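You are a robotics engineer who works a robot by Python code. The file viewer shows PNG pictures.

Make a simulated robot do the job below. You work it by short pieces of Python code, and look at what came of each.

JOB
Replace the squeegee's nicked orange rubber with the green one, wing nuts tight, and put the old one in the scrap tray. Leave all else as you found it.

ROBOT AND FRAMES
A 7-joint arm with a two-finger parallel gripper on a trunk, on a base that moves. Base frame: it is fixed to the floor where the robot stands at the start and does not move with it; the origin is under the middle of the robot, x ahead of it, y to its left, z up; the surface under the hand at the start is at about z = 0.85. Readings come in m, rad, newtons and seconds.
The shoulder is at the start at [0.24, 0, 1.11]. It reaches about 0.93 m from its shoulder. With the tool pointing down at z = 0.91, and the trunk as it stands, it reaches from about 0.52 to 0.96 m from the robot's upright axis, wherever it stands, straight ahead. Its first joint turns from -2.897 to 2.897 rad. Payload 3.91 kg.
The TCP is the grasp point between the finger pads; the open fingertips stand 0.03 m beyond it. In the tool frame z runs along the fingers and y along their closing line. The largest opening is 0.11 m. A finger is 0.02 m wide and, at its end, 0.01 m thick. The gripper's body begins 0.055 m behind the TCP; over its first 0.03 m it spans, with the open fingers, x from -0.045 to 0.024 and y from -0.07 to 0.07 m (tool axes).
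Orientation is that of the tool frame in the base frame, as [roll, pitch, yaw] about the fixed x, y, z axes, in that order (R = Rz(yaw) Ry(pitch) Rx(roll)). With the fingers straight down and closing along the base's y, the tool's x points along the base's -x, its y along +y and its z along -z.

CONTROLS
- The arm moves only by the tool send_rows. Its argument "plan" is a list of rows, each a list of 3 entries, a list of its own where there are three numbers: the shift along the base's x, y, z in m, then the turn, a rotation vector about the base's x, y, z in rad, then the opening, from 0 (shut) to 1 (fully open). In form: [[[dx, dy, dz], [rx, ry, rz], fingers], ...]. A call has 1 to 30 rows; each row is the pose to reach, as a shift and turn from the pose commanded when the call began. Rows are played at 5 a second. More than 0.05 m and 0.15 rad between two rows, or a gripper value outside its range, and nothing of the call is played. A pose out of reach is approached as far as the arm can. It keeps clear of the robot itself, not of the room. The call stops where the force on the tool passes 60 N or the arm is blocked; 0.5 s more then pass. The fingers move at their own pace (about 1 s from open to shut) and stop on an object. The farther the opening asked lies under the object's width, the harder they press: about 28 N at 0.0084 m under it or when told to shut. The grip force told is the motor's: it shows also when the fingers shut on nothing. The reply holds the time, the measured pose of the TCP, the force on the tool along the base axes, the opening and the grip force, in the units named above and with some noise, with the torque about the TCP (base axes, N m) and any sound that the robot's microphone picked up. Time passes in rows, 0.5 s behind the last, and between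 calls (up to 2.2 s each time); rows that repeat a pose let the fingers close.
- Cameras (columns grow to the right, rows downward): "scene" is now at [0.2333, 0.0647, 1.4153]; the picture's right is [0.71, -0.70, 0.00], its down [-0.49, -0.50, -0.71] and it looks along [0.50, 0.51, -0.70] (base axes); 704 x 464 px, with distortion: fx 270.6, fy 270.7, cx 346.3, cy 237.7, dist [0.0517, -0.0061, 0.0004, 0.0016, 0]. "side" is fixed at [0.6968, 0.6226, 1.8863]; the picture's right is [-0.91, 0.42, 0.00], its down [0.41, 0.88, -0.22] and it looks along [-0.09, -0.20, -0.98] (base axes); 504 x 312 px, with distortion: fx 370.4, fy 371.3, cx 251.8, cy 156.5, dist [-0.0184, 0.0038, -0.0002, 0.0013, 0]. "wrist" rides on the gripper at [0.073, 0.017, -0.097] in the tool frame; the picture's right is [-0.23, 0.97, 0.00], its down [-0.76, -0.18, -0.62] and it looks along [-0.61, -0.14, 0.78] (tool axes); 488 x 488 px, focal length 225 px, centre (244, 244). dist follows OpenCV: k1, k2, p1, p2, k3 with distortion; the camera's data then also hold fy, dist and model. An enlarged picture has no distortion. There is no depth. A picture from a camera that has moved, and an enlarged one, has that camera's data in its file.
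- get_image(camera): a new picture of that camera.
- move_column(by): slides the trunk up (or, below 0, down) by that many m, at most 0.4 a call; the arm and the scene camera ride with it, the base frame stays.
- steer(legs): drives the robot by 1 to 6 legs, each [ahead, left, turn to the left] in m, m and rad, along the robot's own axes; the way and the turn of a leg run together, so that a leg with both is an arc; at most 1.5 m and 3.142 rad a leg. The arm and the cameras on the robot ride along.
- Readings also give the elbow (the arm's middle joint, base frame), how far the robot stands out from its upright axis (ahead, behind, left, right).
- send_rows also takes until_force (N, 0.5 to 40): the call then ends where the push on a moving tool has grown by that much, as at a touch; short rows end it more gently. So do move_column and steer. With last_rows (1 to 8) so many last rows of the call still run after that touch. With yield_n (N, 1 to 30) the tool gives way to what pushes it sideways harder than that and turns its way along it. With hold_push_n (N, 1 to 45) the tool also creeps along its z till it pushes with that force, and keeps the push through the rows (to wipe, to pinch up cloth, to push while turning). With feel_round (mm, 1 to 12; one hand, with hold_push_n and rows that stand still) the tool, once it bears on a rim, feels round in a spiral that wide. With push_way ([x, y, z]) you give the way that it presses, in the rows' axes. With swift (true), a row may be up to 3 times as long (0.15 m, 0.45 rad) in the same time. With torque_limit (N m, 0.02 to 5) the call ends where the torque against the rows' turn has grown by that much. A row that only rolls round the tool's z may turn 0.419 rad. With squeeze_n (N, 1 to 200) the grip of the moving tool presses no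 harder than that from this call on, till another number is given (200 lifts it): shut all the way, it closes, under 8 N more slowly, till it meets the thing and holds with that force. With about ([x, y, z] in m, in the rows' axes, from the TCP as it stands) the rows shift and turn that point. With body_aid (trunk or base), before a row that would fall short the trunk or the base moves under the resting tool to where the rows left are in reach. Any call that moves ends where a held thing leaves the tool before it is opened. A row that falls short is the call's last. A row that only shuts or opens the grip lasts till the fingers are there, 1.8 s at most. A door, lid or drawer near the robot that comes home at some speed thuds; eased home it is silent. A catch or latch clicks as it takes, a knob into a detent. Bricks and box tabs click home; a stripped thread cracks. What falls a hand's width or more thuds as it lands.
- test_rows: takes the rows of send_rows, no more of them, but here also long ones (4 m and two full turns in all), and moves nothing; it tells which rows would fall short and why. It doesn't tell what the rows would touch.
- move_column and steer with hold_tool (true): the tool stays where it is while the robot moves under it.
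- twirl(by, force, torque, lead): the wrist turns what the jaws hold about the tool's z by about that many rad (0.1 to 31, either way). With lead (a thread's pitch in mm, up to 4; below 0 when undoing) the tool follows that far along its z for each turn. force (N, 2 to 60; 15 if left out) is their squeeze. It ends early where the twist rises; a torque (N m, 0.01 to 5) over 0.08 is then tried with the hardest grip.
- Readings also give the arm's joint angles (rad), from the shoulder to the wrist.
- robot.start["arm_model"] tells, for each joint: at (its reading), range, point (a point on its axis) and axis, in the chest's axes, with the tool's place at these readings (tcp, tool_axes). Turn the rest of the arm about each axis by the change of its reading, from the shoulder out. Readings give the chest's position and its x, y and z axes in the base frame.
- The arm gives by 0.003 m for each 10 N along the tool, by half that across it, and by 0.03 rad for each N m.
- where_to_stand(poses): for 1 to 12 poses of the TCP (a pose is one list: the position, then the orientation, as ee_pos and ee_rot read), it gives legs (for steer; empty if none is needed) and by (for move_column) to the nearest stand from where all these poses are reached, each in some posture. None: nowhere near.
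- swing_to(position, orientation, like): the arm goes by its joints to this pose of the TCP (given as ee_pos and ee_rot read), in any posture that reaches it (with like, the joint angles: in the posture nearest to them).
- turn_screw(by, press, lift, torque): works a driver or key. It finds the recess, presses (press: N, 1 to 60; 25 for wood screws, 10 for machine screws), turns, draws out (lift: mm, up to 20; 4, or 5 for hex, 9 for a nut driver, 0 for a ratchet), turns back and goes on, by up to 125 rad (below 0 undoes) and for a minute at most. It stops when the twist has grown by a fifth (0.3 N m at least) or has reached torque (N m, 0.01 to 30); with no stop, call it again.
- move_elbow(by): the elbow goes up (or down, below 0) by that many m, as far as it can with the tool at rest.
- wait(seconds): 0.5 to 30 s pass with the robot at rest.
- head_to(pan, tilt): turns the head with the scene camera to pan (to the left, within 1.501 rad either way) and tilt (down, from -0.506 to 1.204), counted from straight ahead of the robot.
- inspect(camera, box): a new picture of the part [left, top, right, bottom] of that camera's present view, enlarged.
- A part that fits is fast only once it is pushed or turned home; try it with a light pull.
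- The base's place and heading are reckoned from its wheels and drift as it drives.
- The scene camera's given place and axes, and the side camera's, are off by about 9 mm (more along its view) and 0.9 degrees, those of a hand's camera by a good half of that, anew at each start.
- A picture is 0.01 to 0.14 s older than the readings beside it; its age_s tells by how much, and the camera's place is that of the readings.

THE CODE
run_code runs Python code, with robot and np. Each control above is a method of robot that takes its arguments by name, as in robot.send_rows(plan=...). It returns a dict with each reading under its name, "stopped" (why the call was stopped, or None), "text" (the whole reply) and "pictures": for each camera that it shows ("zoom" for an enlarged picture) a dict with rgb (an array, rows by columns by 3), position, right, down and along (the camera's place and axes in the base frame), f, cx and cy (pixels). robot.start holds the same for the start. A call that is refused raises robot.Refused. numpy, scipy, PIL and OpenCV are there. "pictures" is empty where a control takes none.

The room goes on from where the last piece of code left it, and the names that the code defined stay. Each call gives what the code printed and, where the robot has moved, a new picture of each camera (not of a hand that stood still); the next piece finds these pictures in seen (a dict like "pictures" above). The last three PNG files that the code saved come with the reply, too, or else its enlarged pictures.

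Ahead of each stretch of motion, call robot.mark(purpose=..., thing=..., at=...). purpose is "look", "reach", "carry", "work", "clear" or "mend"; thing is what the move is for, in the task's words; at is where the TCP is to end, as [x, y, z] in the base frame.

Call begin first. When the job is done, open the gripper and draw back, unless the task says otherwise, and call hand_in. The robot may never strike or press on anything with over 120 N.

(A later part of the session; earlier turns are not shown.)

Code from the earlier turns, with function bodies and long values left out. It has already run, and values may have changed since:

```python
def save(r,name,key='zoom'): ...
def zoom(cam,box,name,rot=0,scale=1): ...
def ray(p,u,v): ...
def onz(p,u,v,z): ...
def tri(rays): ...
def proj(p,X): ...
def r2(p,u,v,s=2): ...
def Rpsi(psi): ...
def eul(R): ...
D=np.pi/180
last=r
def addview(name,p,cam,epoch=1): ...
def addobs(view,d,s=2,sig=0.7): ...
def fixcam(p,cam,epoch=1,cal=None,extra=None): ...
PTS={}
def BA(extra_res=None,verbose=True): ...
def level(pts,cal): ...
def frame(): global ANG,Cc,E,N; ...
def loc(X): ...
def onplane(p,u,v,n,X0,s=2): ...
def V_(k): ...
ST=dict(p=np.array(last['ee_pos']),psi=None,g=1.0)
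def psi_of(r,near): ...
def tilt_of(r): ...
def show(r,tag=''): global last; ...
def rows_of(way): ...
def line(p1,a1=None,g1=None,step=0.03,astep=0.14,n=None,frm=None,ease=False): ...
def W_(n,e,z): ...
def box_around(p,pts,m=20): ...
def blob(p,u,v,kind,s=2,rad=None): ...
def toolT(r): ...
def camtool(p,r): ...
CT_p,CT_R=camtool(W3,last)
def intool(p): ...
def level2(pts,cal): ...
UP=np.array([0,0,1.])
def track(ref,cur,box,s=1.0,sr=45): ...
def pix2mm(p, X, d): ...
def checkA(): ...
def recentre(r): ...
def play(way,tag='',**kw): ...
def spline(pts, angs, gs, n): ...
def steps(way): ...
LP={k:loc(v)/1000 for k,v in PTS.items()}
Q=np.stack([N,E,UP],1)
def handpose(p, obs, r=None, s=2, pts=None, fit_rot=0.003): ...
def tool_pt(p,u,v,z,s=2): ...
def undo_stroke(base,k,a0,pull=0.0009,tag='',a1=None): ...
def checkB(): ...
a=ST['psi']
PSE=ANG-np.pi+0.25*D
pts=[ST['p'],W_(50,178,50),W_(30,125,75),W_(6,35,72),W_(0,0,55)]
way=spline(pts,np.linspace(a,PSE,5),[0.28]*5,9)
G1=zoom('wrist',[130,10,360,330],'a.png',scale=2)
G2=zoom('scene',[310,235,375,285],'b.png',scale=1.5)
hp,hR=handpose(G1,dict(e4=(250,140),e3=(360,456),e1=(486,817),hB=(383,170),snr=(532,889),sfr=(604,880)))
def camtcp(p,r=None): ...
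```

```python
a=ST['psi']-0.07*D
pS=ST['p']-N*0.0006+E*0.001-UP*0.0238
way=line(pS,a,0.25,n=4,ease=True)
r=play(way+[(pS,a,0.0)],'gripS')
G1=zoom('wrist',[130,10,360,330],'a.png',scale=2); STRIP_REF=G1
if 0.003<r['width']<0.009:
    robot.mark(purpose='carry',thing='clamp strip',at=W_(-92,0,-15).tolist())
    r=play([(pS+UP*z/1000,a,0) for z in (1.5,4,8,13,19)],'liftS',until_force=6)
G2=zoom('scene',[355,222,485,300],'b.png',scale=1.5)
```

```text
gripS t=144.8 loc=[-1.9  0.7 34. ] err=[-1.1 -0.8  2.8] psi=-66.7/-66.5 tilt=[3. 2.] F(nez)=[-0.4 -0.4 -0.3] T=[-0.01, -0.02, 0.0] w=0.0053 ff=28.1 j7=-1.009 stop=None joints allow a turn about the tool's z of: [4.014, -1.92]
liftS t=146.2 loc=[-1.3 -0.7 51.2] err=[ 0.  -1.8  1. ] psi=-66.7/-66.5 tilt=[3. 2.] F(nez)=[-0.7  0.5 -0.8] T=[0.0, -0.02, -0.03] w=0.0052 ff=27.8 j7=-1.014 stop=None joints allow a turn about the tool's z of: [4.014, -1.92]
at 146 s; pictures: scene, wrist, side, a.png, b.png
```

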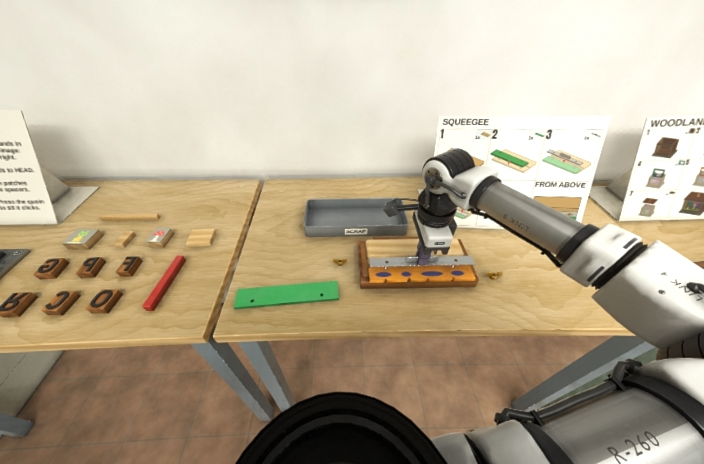

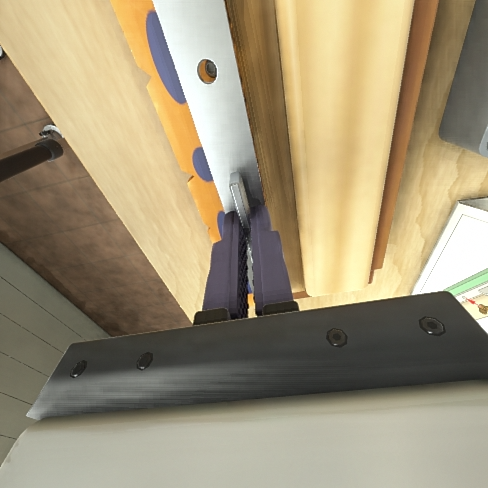

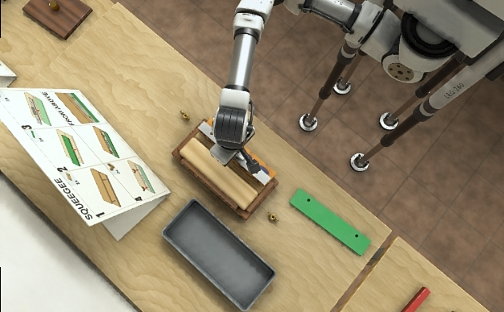

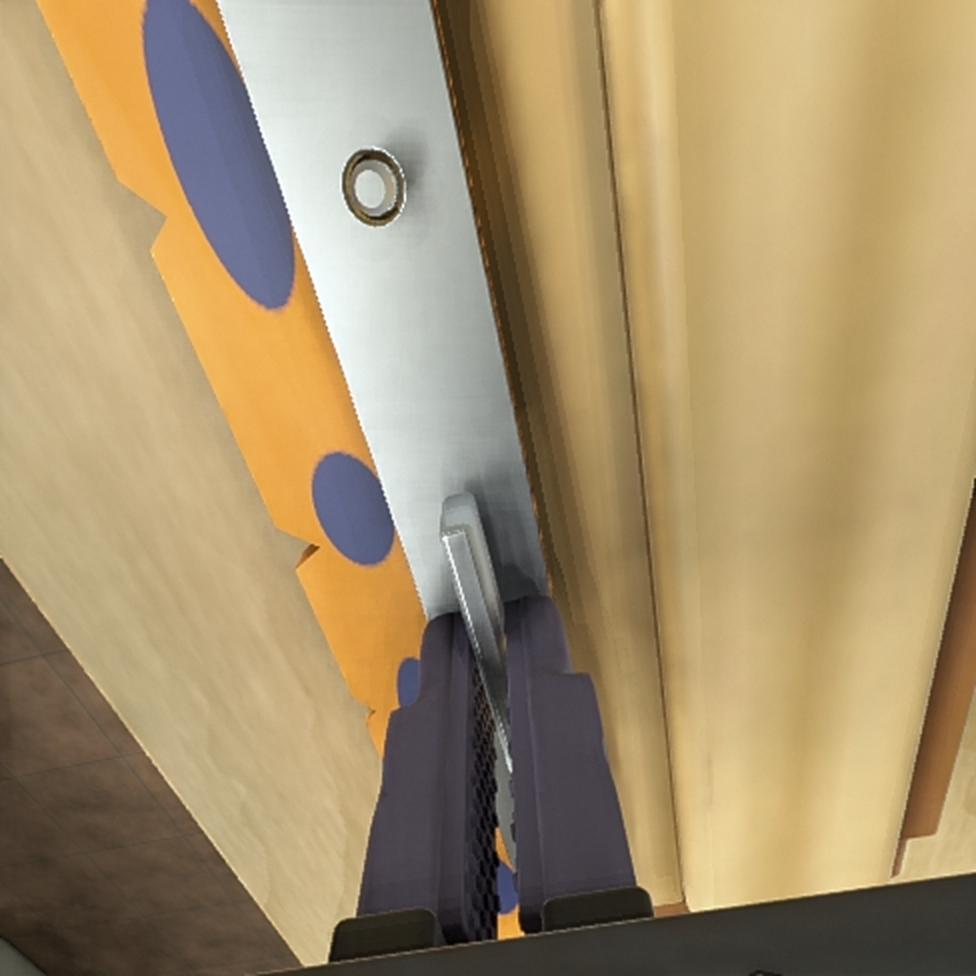

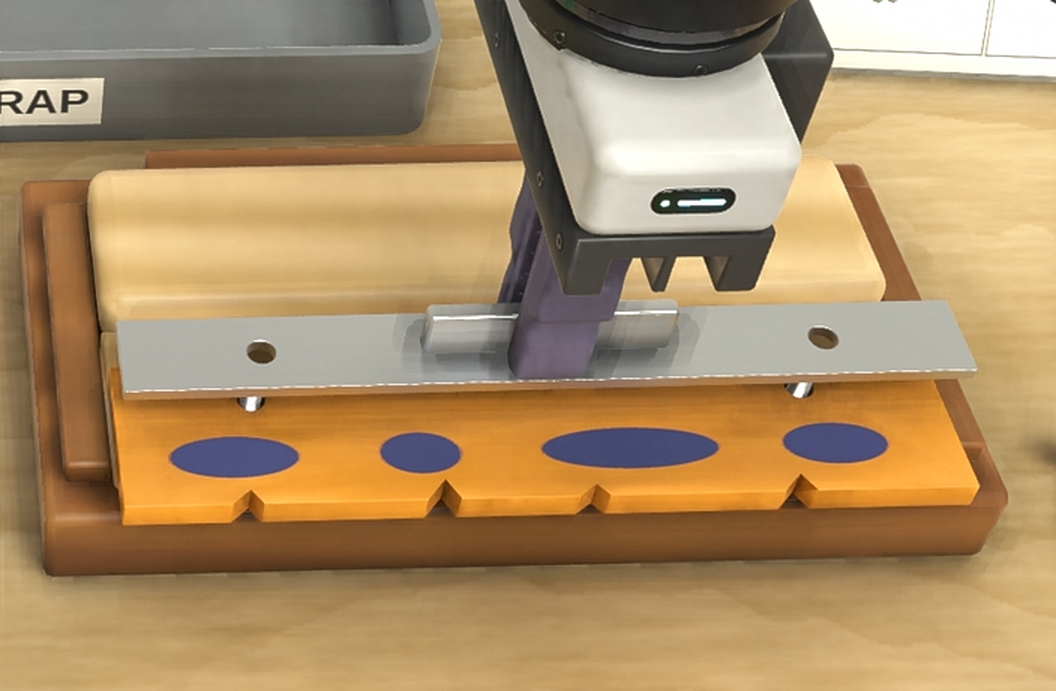

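```python
STRIP_UP=dict(scene=G2,wrist=robot.inspect(camera='wrist',box=[130,10,360,330])['pictures']['zoom'],r=last)
a=ST['psi']
pts=[ST['p'],W_(-20,0,57),W_(-70,0,47),W_(-88,0,18),W_(-90,0,-7)]
way=spline(pts,[a]*5,[0]*5,7); print(steps(way))
r=play(way,'overparkS')
r=play(line(W_(-90,0,-22),step=0.0014),'touch',until_force=2.5)
PARK_S=dict(p=ST['p'].copy(),psi=a); print(loc(ST['p']))
G2=zoom('scene',[355,235,495,320],'b.png',scale=1.5)
```

```text
(7, np.float64(0.0238), np.float64(0.0))
overparkS t=148.1 loc=[-91.7  -1.8  -5.5] err=[-0.9 -2.4  1.5] psi=-66.7/-66.5 tilt=[3. 2.] F(nez)=[-0.3 -0.6 -1.2] T=[0.0, -0.02, -0.01] w=0.0052 ff=28.2 j7=-0.974 stop=None joints allow a turn about the tool's z of: [3.84, -1.92]
touch t=150.3 loc=[-90.2  -0.4 -17.3] err=[ 0.  -0.5  0. ] psi=-66.7/-66.5 tilt=[3. 2.] F(nez)=[-0.2  0.7  0.3] T=[0.07, 0.09, 0.08] w=0.0052 ff=28.6 j7=-0.97 stop=stopped in row 9: the force on the tool changed by as much as was asked; the commanded pose now lies on the row's line, as far along as the tool got joints allow a turn about the tool's z of: [4.014, -1.92] stopped in row 9: the force on the tool changed by as much as was asked; the commanded pose now lies on the row's line, as far along as the tool got
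[-90.      -0.     -17.3079]
at 150 s; pictures: scene, wrist, side, b.png
```

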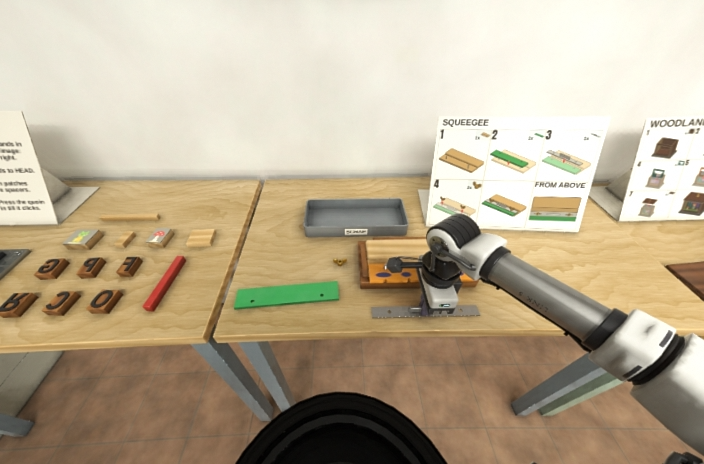

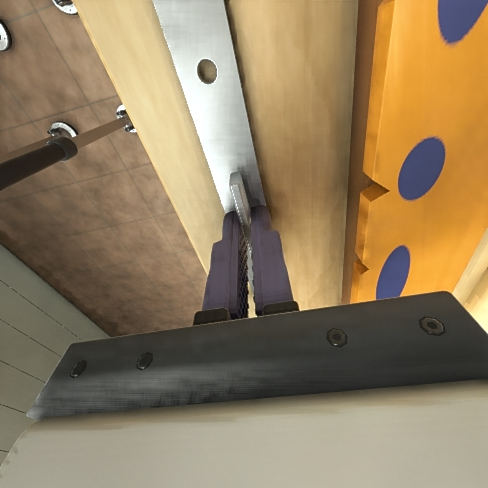

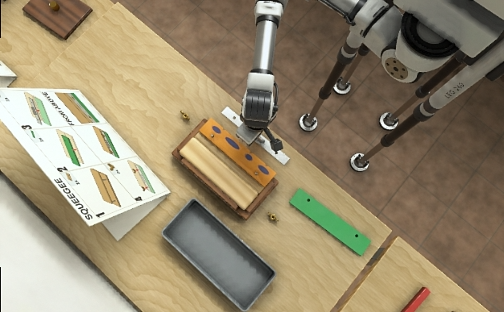

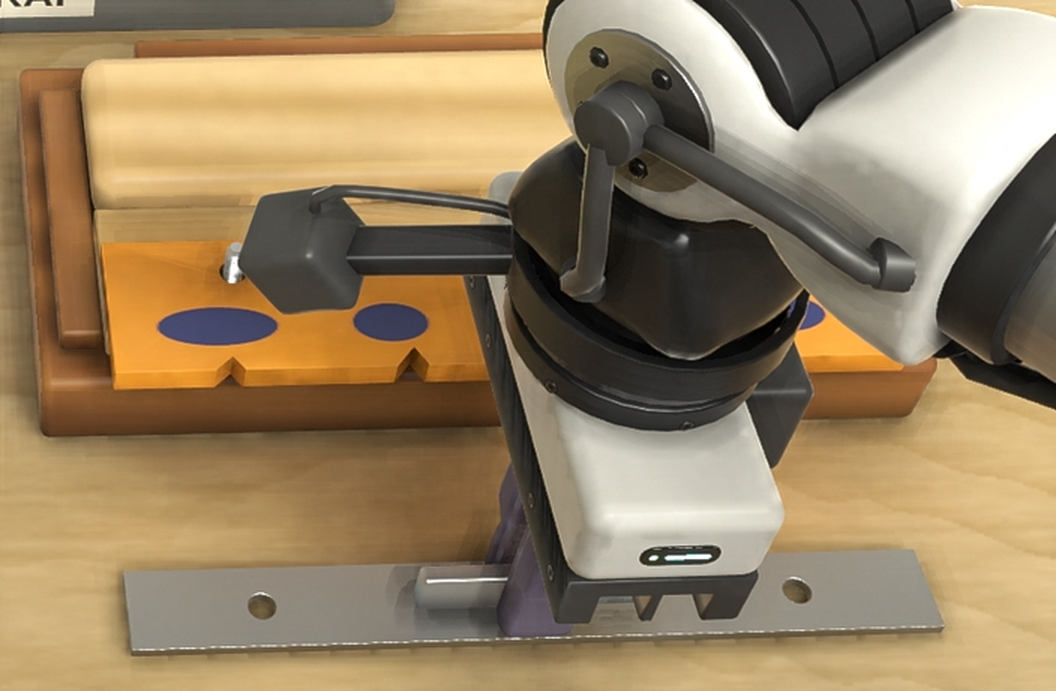

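```python
a=ST['psi']
robot.mark(purpose='clear',thing='clamp strip',at=W_(-90,0,12).tolist())
p0=ST['p'].copy()
r=play([(p0,a,0.22),(p0+UP*0.012,a,0.24),(p0+UP*0.03,a,0.3)],'release')
robot.mark(purpose='reach',thing='old orange rubber',at=W_(-12.3,0,20).tolist())
pts=[ST['p'],W_(-82,0,42),W_(-45,0,60),W_(-15,0,54),W_(-12.3,0,43)]
way=spline(pts,[a]*5,[0.3,0.42,0.55,0.55,0.55],6); print(steps(way))
r=play(way+[way[-1]],'overrubber')
G1=zoom('wrist',[130,10,360,330],'a.png',scale=2)
G2=zoom('scene',[355,222,485,300],'b.png',scale=2)
```

```text
release t=151.9 loc=[-90.4  -3.   13.1] err=[ 0.8 -2.9  0.4] psi=-66.7/-66.5 tilt=[3. 2.] F(nez)=[-0.4 -0.9  0.3] T=[0.0, -0.02, 0.01] w=0.0331 ff=0.1 j7=-0.977 stop=None joints allow a turn about the tool's z of: [4.014, -1.92]
(6, np.float64(0.0244), np.float64(0.0))
overrubber t=153.5 loc=[-13.1  -2.3  41.1] err=[ 0.2 -2.5 -1.9] psi=-66.7/-66.5 tilt=[2. 2.] F(nez)=[-0.7  0.4  0.9] T=[-0.01, 0.01, -0.01] w=0.06 ff=0.1 j7=-1.011 stop=None joints allow a turn about the tool's z of: [4.014, -1.92]
at 154 s; pictures: scene, wrist, side, a.png, b.png
```

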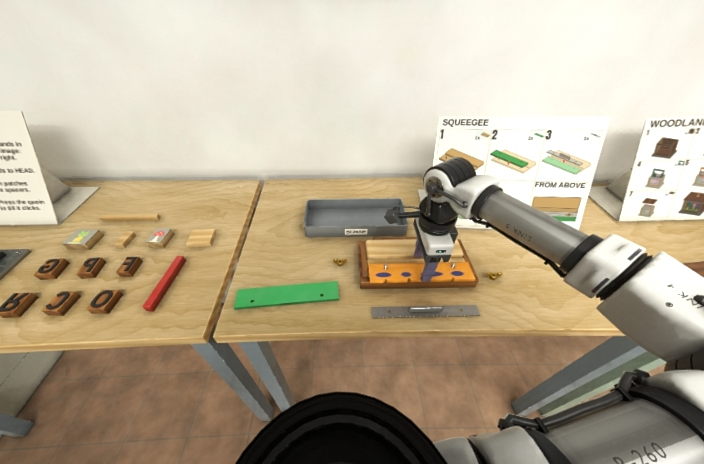

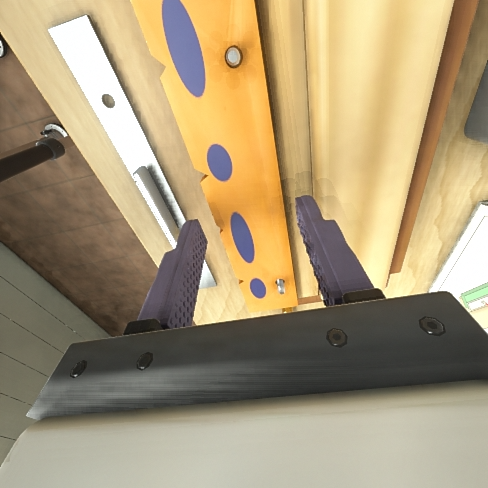

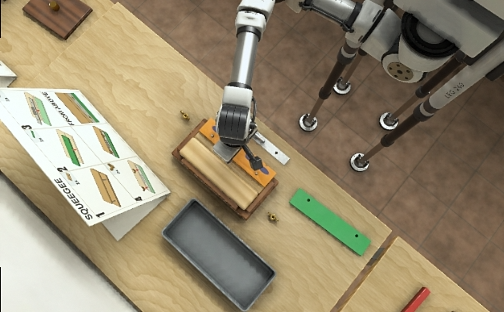

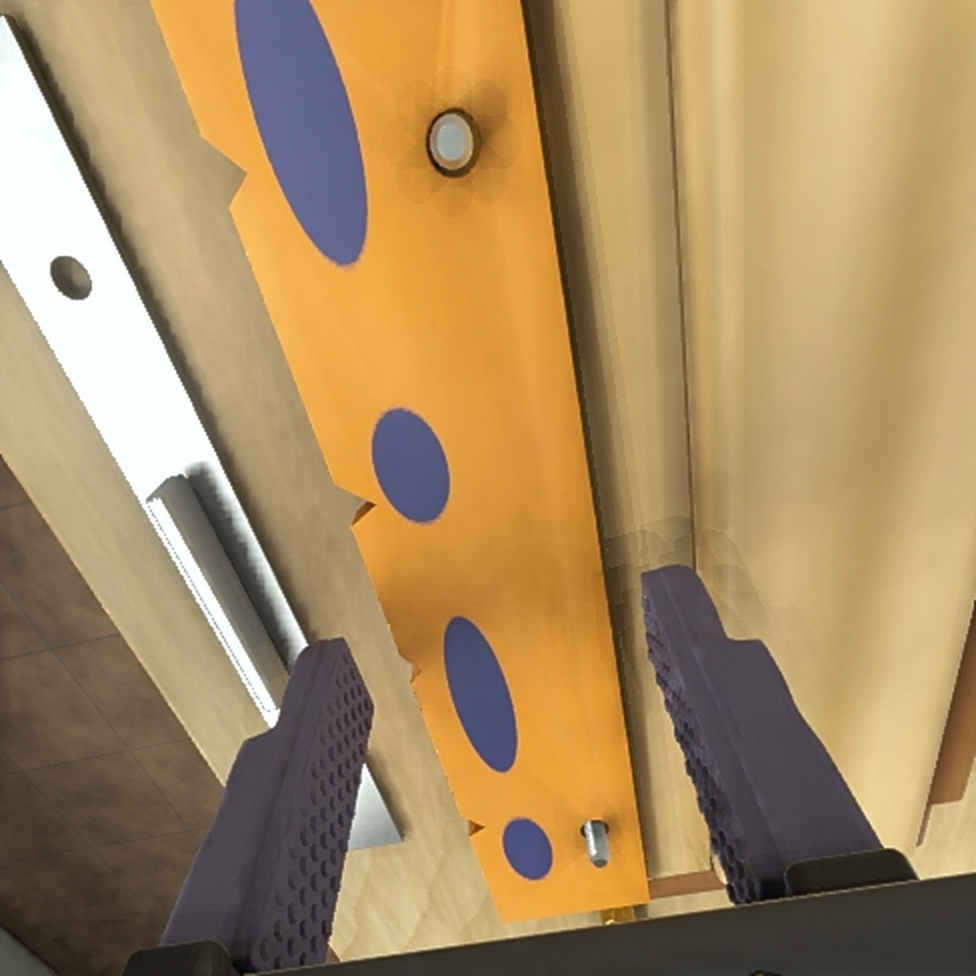

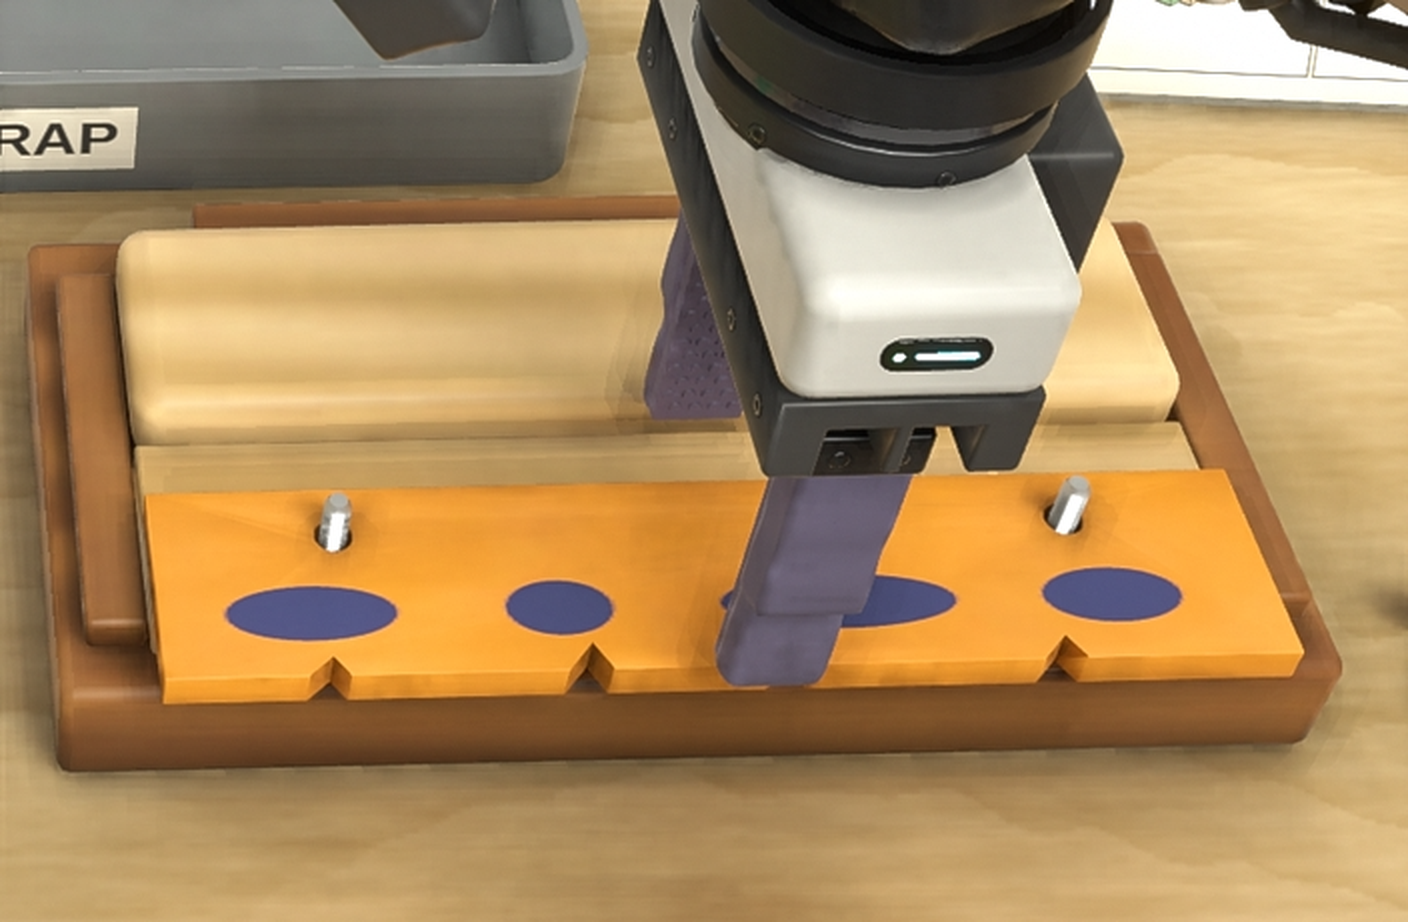

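```python
LP['rhB']=np.array([0,0.0802,-0.0037])
hp,hR=handpose(G1,dict(e3=(410,465),e2=(480,693),e1=(527,849),rhB=(454,142),rnr=(502,922)))
c=fixcam(G2,'scene')
for uv,uh in [((338,499),(334,535)),((1079,481),(1064,518))]:
    h=onplane(c,*uh,UP,Cc-UP*0.0037); print('hole',loc(h),'tip',loc(onplane(c,*uv,N,h)))
SB=G2; WR_hover=G1
a=ST['psi']
d=np.array([-0.0123,0,0.0205])-hp; print(d*1000)
pR=ST['p']+Q@d
way=line(pR,a,0.55,n=5,ease=True)
r=play(way,'downR',until_force=5)
r=play([(ST['p'].copy(),a,0.0)],'gripR')
G1=zoom('wrist',[130,10,360,330],'a.png',scale=2); RUB_REF=G1
G2=zoom('scene',[355,222,485,300],'b.png',scale=1.5)
```

```text
hand (n,e,z) [-12.18  -1.51  41.65] reading [-13.1  -2.3  41.1] rot mrad [-1.8  0.2  0.3] res [ 0.1 -0.3  0.1 -0.4  0.  -0.1 -0.1  0.2 -0.1  0.8]
hole [-0.4921 79.4778 -3.7   ] tip [-0.4921 79.9006  8.8736]
hole [ -0.2233 -81.0177  -3.7   ] tip [ -0.2233 -80.673    9.1893]
[ -0.1162   1.5078 -21.1486]
downR t=155.0 loc=[-12.2  -0.7  23.2] err=[ 1.1 -2.   1.3] psi=-66.7/-66.5 tilt=[4. 1.] F(nez)=[ 0.  -0.2  0.5] T=[0.02, -0.02, 0.0] w=0.06 ff=0.0 j7=-0.998 stop=None joints allow a turn about the tool's z of: [4.014, -1.92]
gripR t=156.1 loc=[-12.1  -0.8  23.2] err=[ 1.2 -2.   1.3] psi=-66.7/-66.5 tilt=[4. 1.] F(nez)=[-0.6  0.1  0.3] T=[0.03, 0.02, -0.04] w=0.0496 ff=28.0 j7=-0.998 stop=None mean force: [0.31, 0.39, 0.15] joints allow a turn about the tool's z of: [4.014, -1.92]
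at 156 s; pictures: scene, wrist, side, a.png, b.png
```

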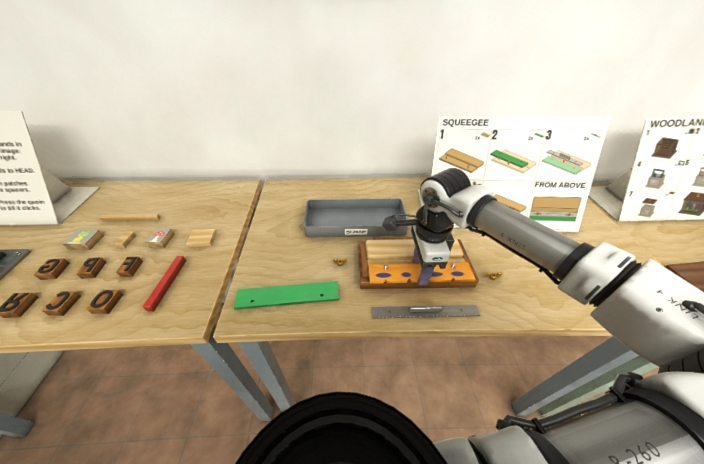

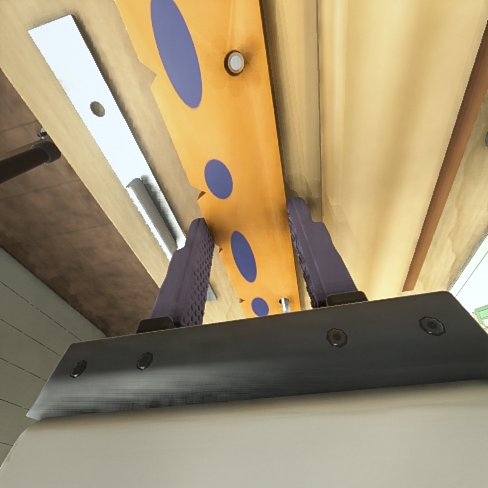

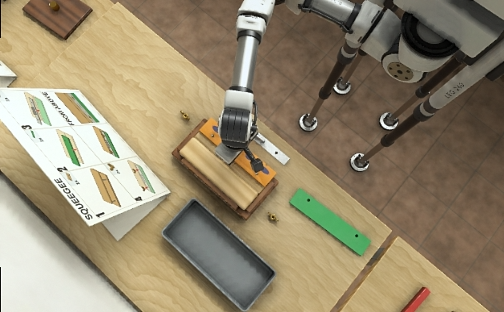

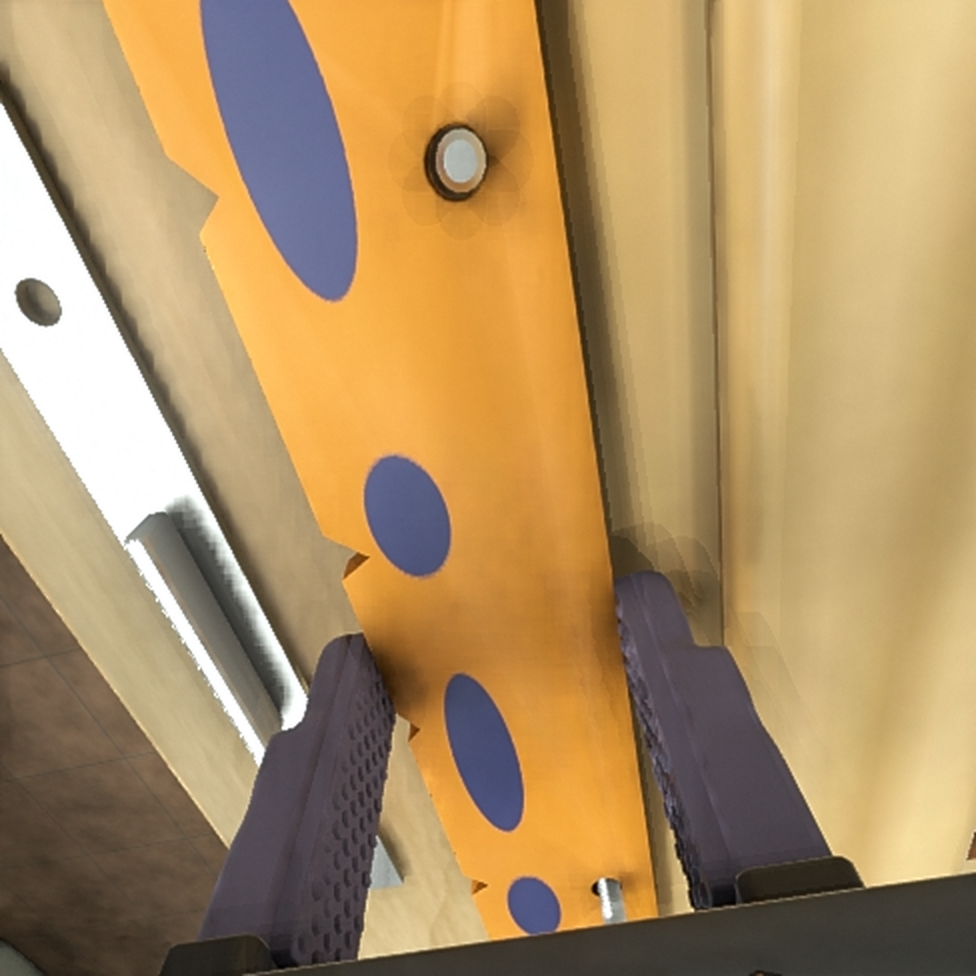

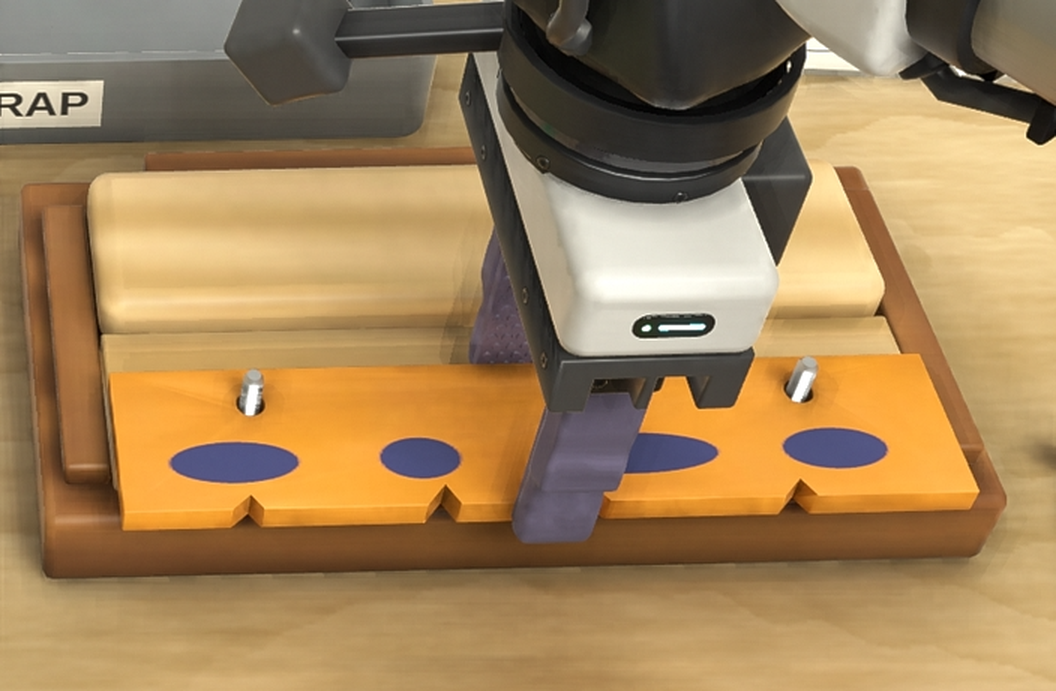

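```python
hp,hR=handpose(G1,dict(e3=(407,515),e2=(484,752),rhB=(457,162)))
T1=zoom('scene',[295,185,420,250],'a.png',scale=1.5)
T2=zoom('side',[150,190,290,312],'b.png',scale=2)
```

```text
hand (n,e,z) [-12.46   0.98  22.16] reading [-12.1  -0.8  23.2] rot mrad [-0.1 -0.   1.5] res [ 0.2 -0.1 -0.1  0.1 -0.1  0. ]
at 156 s; pictures: a.png, b.png
```

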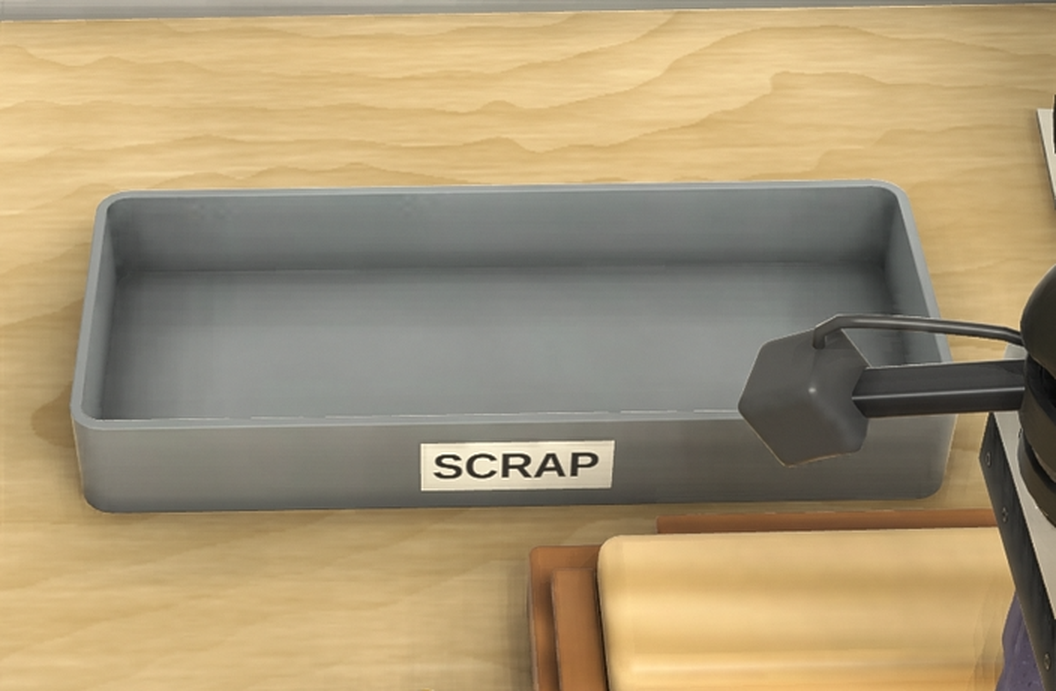

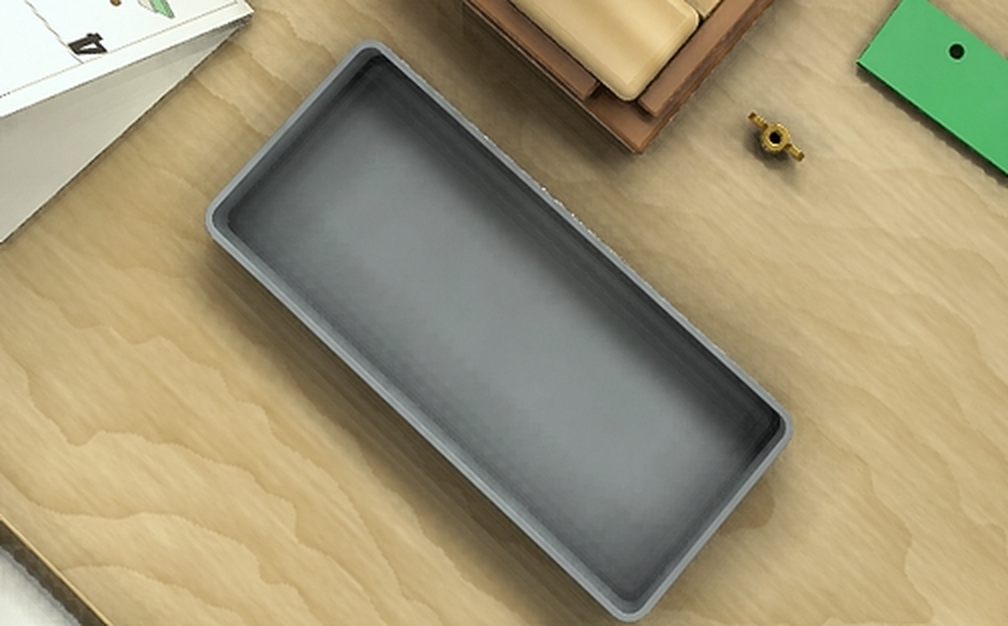

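```python
c=fixcam(T1,'scene'); s=fixcam(T2,'side')
cs=[]
for u1,u2 in [((68,428),(800,425)),((98,195),(630,628)),((903,179),(200,220)),((955,410),(370,35))]:
    X,e_=tri([r2(c,*u1,1.5),r2(s,*u2)]); cs.append(loc(X)); print(loc(X).round(0),np.round(e_,4))
cs=np.array(cs); TC=cs.mean(0); print(TC, np.degrees(np.arctan2((cs[0]+cs[1]-cs[2]-cs[3])[0],(cs[0]+cs[1]-cs[2]-cs[3])[1])))
print('floor',loc(onplane(c,500,266,N,W_(cs[1:3,0].mean()-5,0,0),1.5)))
a=ST['psi']
print(robot.test_rows(plan=rows_of([(W_(0,0,70),a,0),(W_(TC[0]-8,TC[1],70),a,0),(W_(TC[0]-8,TC[1],-20),a,0)]))['text'])
robot.mark(purpose='carry',thing='old orange rubber',at=W_(TC[0]-8,TC[1],-15).tolist())
p0=ST['p'].copy()
r=play([(p0+UP*z/1000,a,0) for z in (1.5,4,7,11,15,19,24,29)],'liftR',until_force=5)
G2=zoom('scene',[355,222,485,300],'b.png',scale=1.5)
G1=zoom('wrist',[130,10,360,330],'a.png',scale=1.5)
```

```text
[159. 292. -16.] [0.0001 0.0001]
[288. 291. -19.] [0.0004 0.0004]
[285.  -9. -16.] [0.0009 0.0009]
[158.  -6. -15.] [0.0008 0.0008]
[222.2435 141.8114 -16.5357] 0.35260482186693853
floor [281.4099 140.8059 -51.5016]
every row is in reach
liftR t=158.1 loc=[-13.1   0.8  50.6] err=[-0.3 -0.9 -0.3] psi=-66.6/-66.5 tilt=[7. 1.] F(nez)=[-0.6 -0.7 -0.1] T=[-0.01, 0.02, 0.02] w=0.0496 ff=28.0 j7=-1.004 stop=None joints allow a turn about the tool's z of: [4.014, -1.92]
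at 158 s; pictures: scene, wrist, side, b.png, a.png
```

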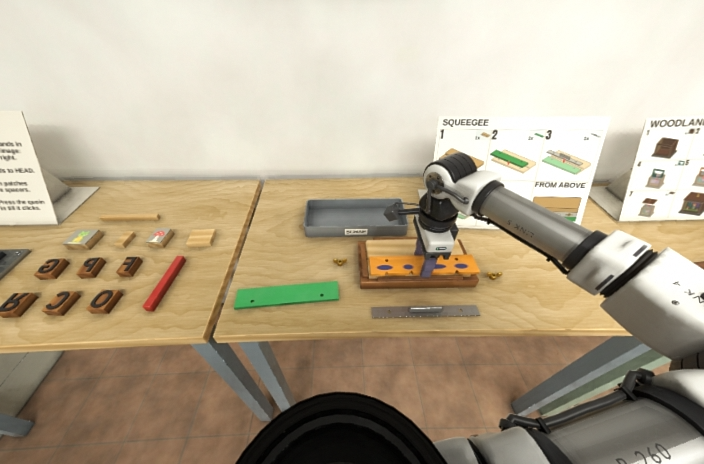

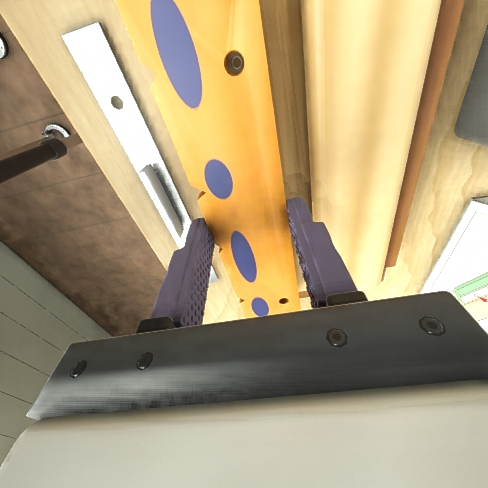

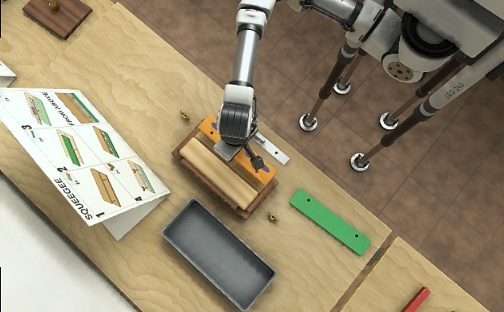

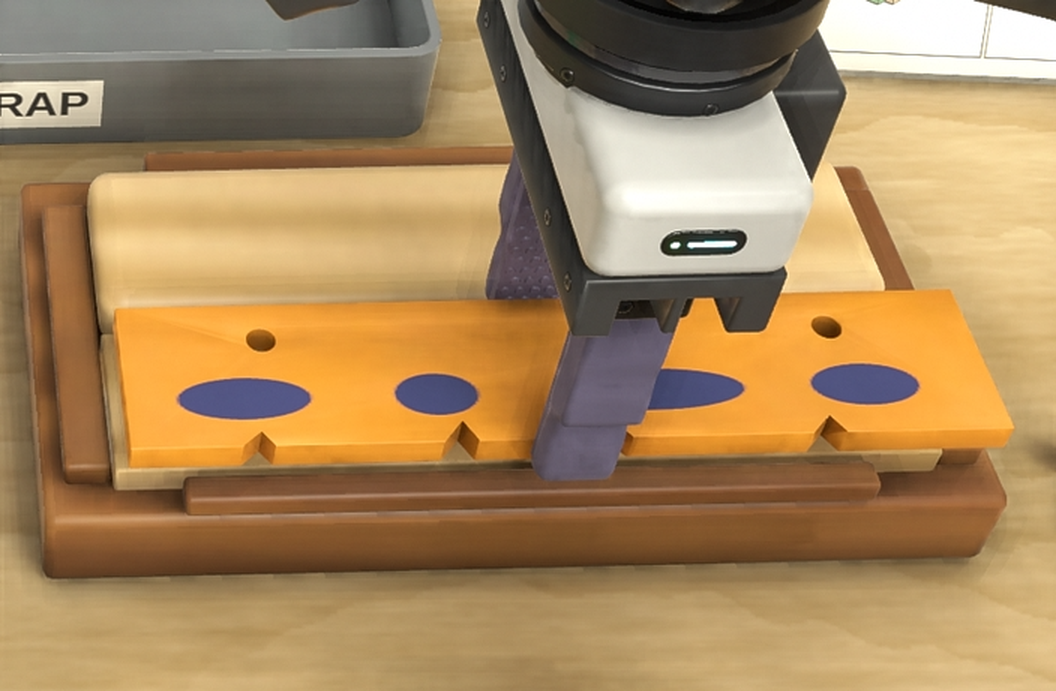

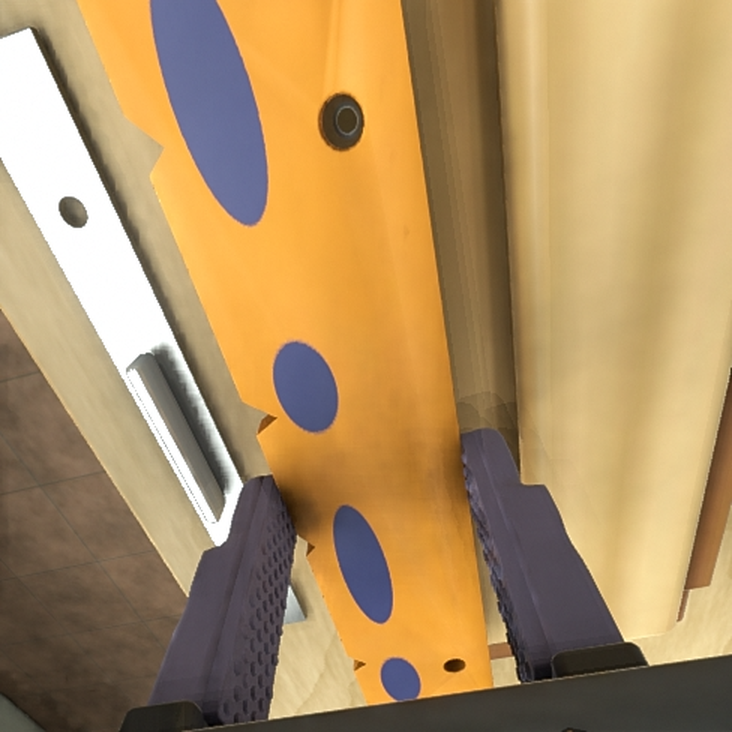

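```python
RUB_UP=dict(scene=G2,wrist=G1,r=last)
a=ST['psi']
pts=[ST['p'],W_(10,18,68),W_(110,85,74),W_(200,135,58),W_(216,142,25),W_(216,142,-8)]
way=spline(pts,[a]*6,[0]*6,12); print(steps(way))
r=play(way,'overtray')
r=play(line(W_(216,142,-24),step=0.0018),'touch',until_force=2.5)
G2=zoom('scene',[295,165,420,250],'b.png',scale=1.5)
SQ0=zoom('scene',[355,222,485,300],'c.png',scale=2)
```

```text
(12, np.float64(0.0376), np.float64(0.0))
overtray t=161.1 loc=[214.2 141.   -4.9] err=[-1.3 -1.6  3.1] psi=-66.6/-66.5 tilt=[7. 1.] F(nez)=[-1.  -0.2 -1.7] T=[0.03, 0.01, -0.01] w=0.0496 ff=27.8 j7=-1.033 stop=None joints allow a turn about the tool's z of: [4.014, -1.92]
touch t=162.7 loc=[215.2 140.8 -12.4] err=[-0.3 -1.4  0. ] psi=-66.6/-66.5 tilt=[ 5. -0.] F(nez)=[ 0.4 -0.7  1.4] T=[0.02, 0.01, 0.04] w=0.0496 ff=27.9 j7=-1.037 stop=stopped in row 6: the force on the tool changed by as much as was asked; the commanded pose now lies on the row's line, as far along as the tool got joints allow a turn about the tool's z of: [4.014, -1.92] stopped in row 6: the force on the tool changed by as much as was asked; the commanded pose now lies on the row's line, as far along as the tool got
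at 163 s; pictures: scene, wrist, side, b.png, c.png
```

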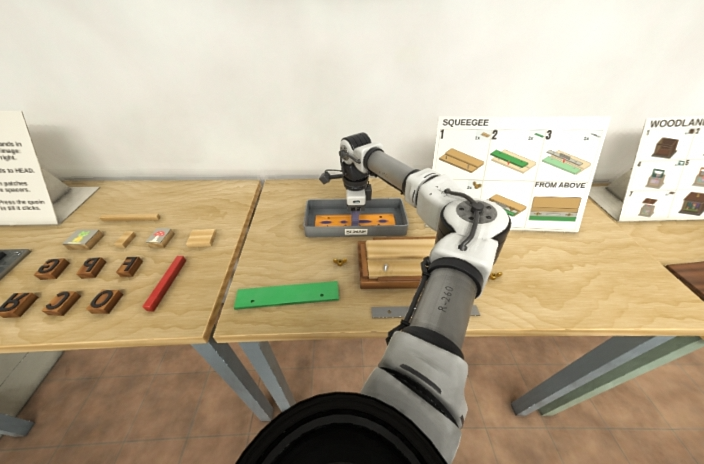

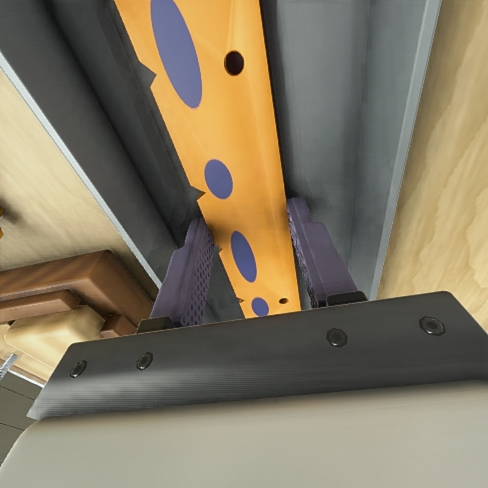

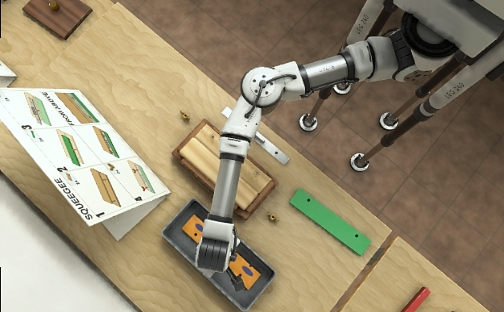

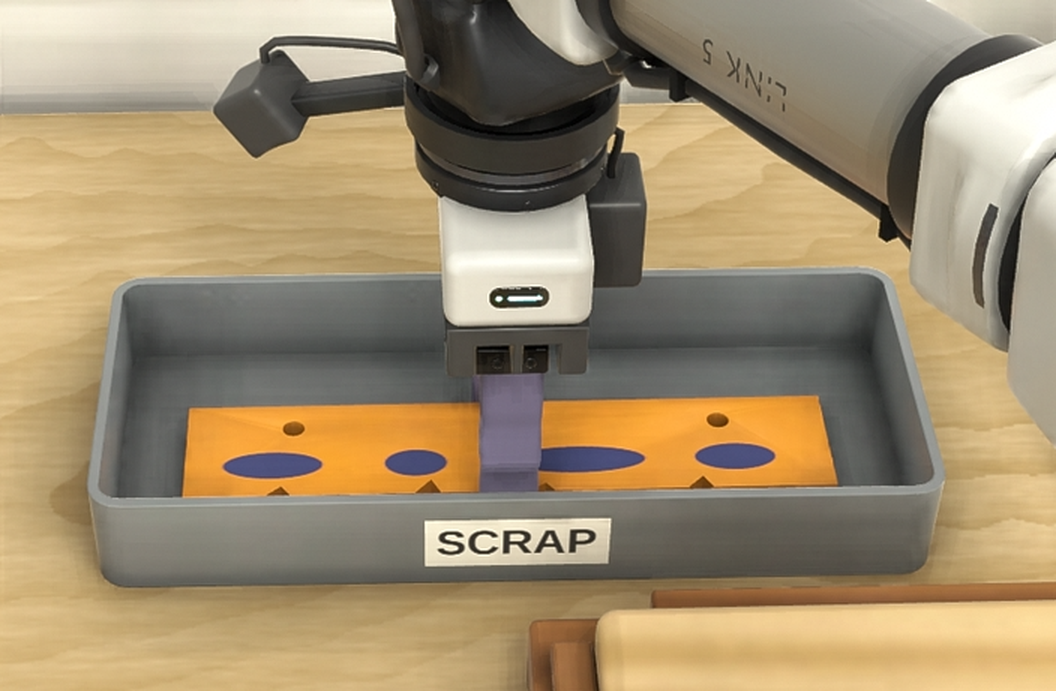

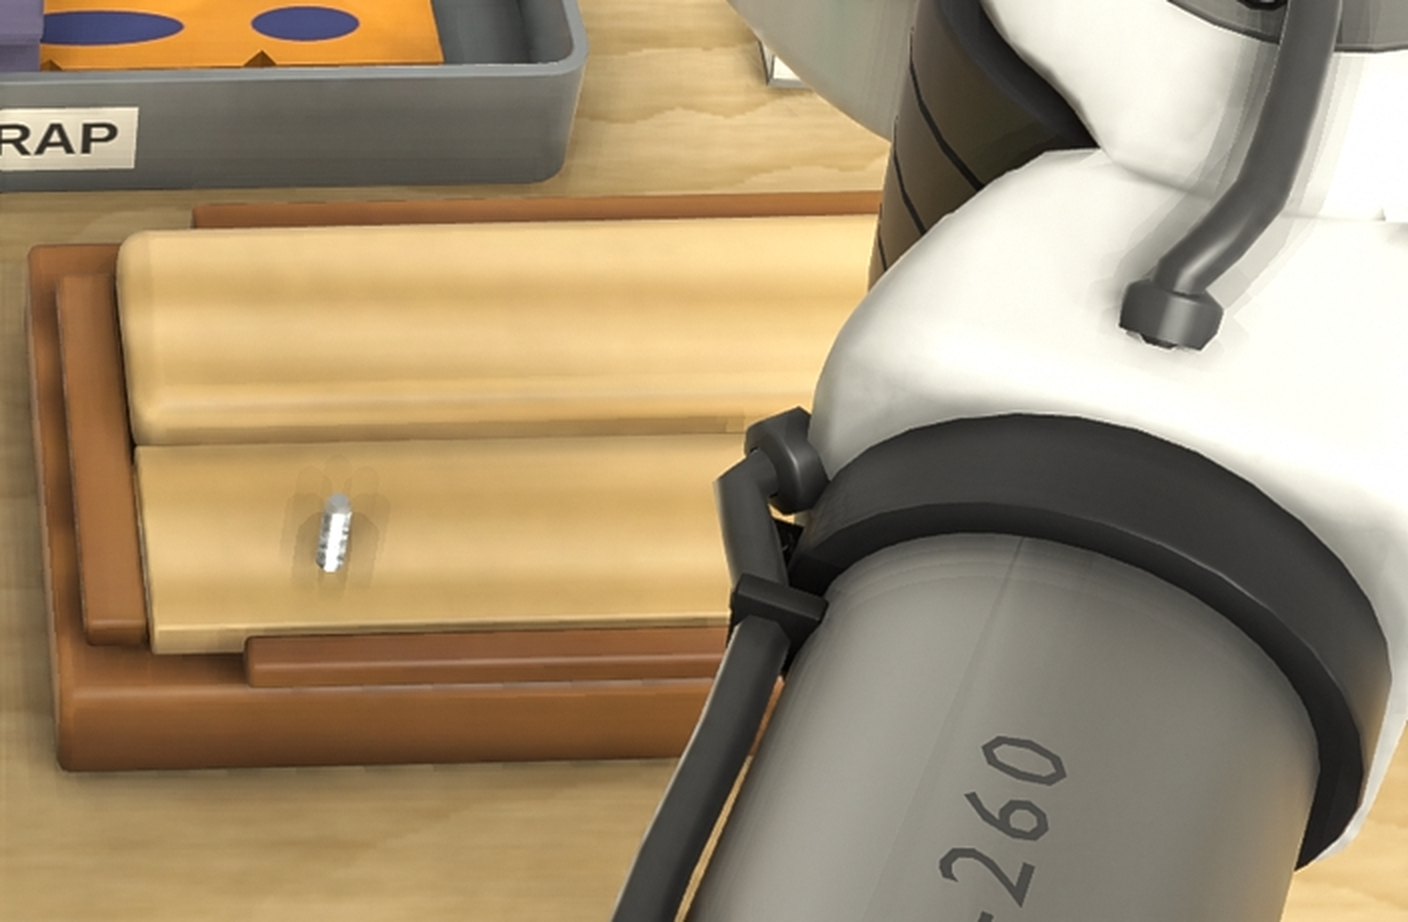

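```python
a=ST['psi']; p0=ST['p'].copy()
robot.mark(purpose='clear',thing='old orange rubber',at=W_(216,142,35).tolist())
GC=np.mean([loc(PTS[k]) for k in ('gfl','gfr','gnl','gnr')],0); print(GC)
dg=(PTS['gh2']-PTS['gh1'])+(PTS['gfl']-PTS['gfr'])+(PTS['gnl']-PTS['gnr']); AG=np.arctan2(dg[1],dg[0]); print(AG/D)
PG=AG-2*np.pi+0.2*D
r=play([(p0,a,0.58),(p0+UP*0.015,a,0.6),(p0+UP*0.04,a,0.6)],'release')
pts=[ST['p'],W_(200,152,62),W_(100,230,80),W_(-15,300,58),W_(GC[0],GC[1],12)]
way=spline(pts,[0]*5,[0.6]*5,22)
way=[(p,a+(PG-a)*(i+1)/22,g) for i,(p,_,g) in enumerate(way)]; print(steps(way))
ext=[(W_(GC[0],GC[1],-21),PG,.6),(W_(GC[0],GC[1],30),PG,0),(W_(-30,200,90),PG+np.pi/2,0),(W_(-12,0,60),a,0)]
print(robot.test_rows(plan=rows_of(way+ext))['text'])
print(robot.test_rows(plan=rows_of(way+[(W_(GC[0],GC[1],-21),PG,.6),(W_(GC[0],GC[1],-21),PG-0.1,.6),(W_(GC[0],GC[1],-21),PG-0.2,.6),(W_(GC[0],GC[1],-21),PG-0.3,.6)]))['text'])
```

```text
[-39.4804 313.9264 -45.0628]
117.25736942005119
release t=164.2 loc=[215.4 140.8  26.3] err=[-0.1 -1.3 -1.3] psi=-66.6/-66.5 tilt=[ 5. -0.] F(nez)=[-0.6 -0.1  0.5] T=[-0.02, -0.02, 0.01] w=0.0663 ff=0.0 j7=-1.042 stop=None joints allow a turn about the tool's z of: [4.014, -1.92]
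(22, np.float64(0.0221), np.float64(0.14))
every row is in reach
would fall short: row 26 (row 26: joint 2, 7 at its end (1 is at the shoulder); short by 0.002 m and 0.105 rad; another posture of the arm reaches the last pose; with body_aid the robot looks for a place from which the rows are in reach)
at 164 s; pictures: scene, wrist, side
```

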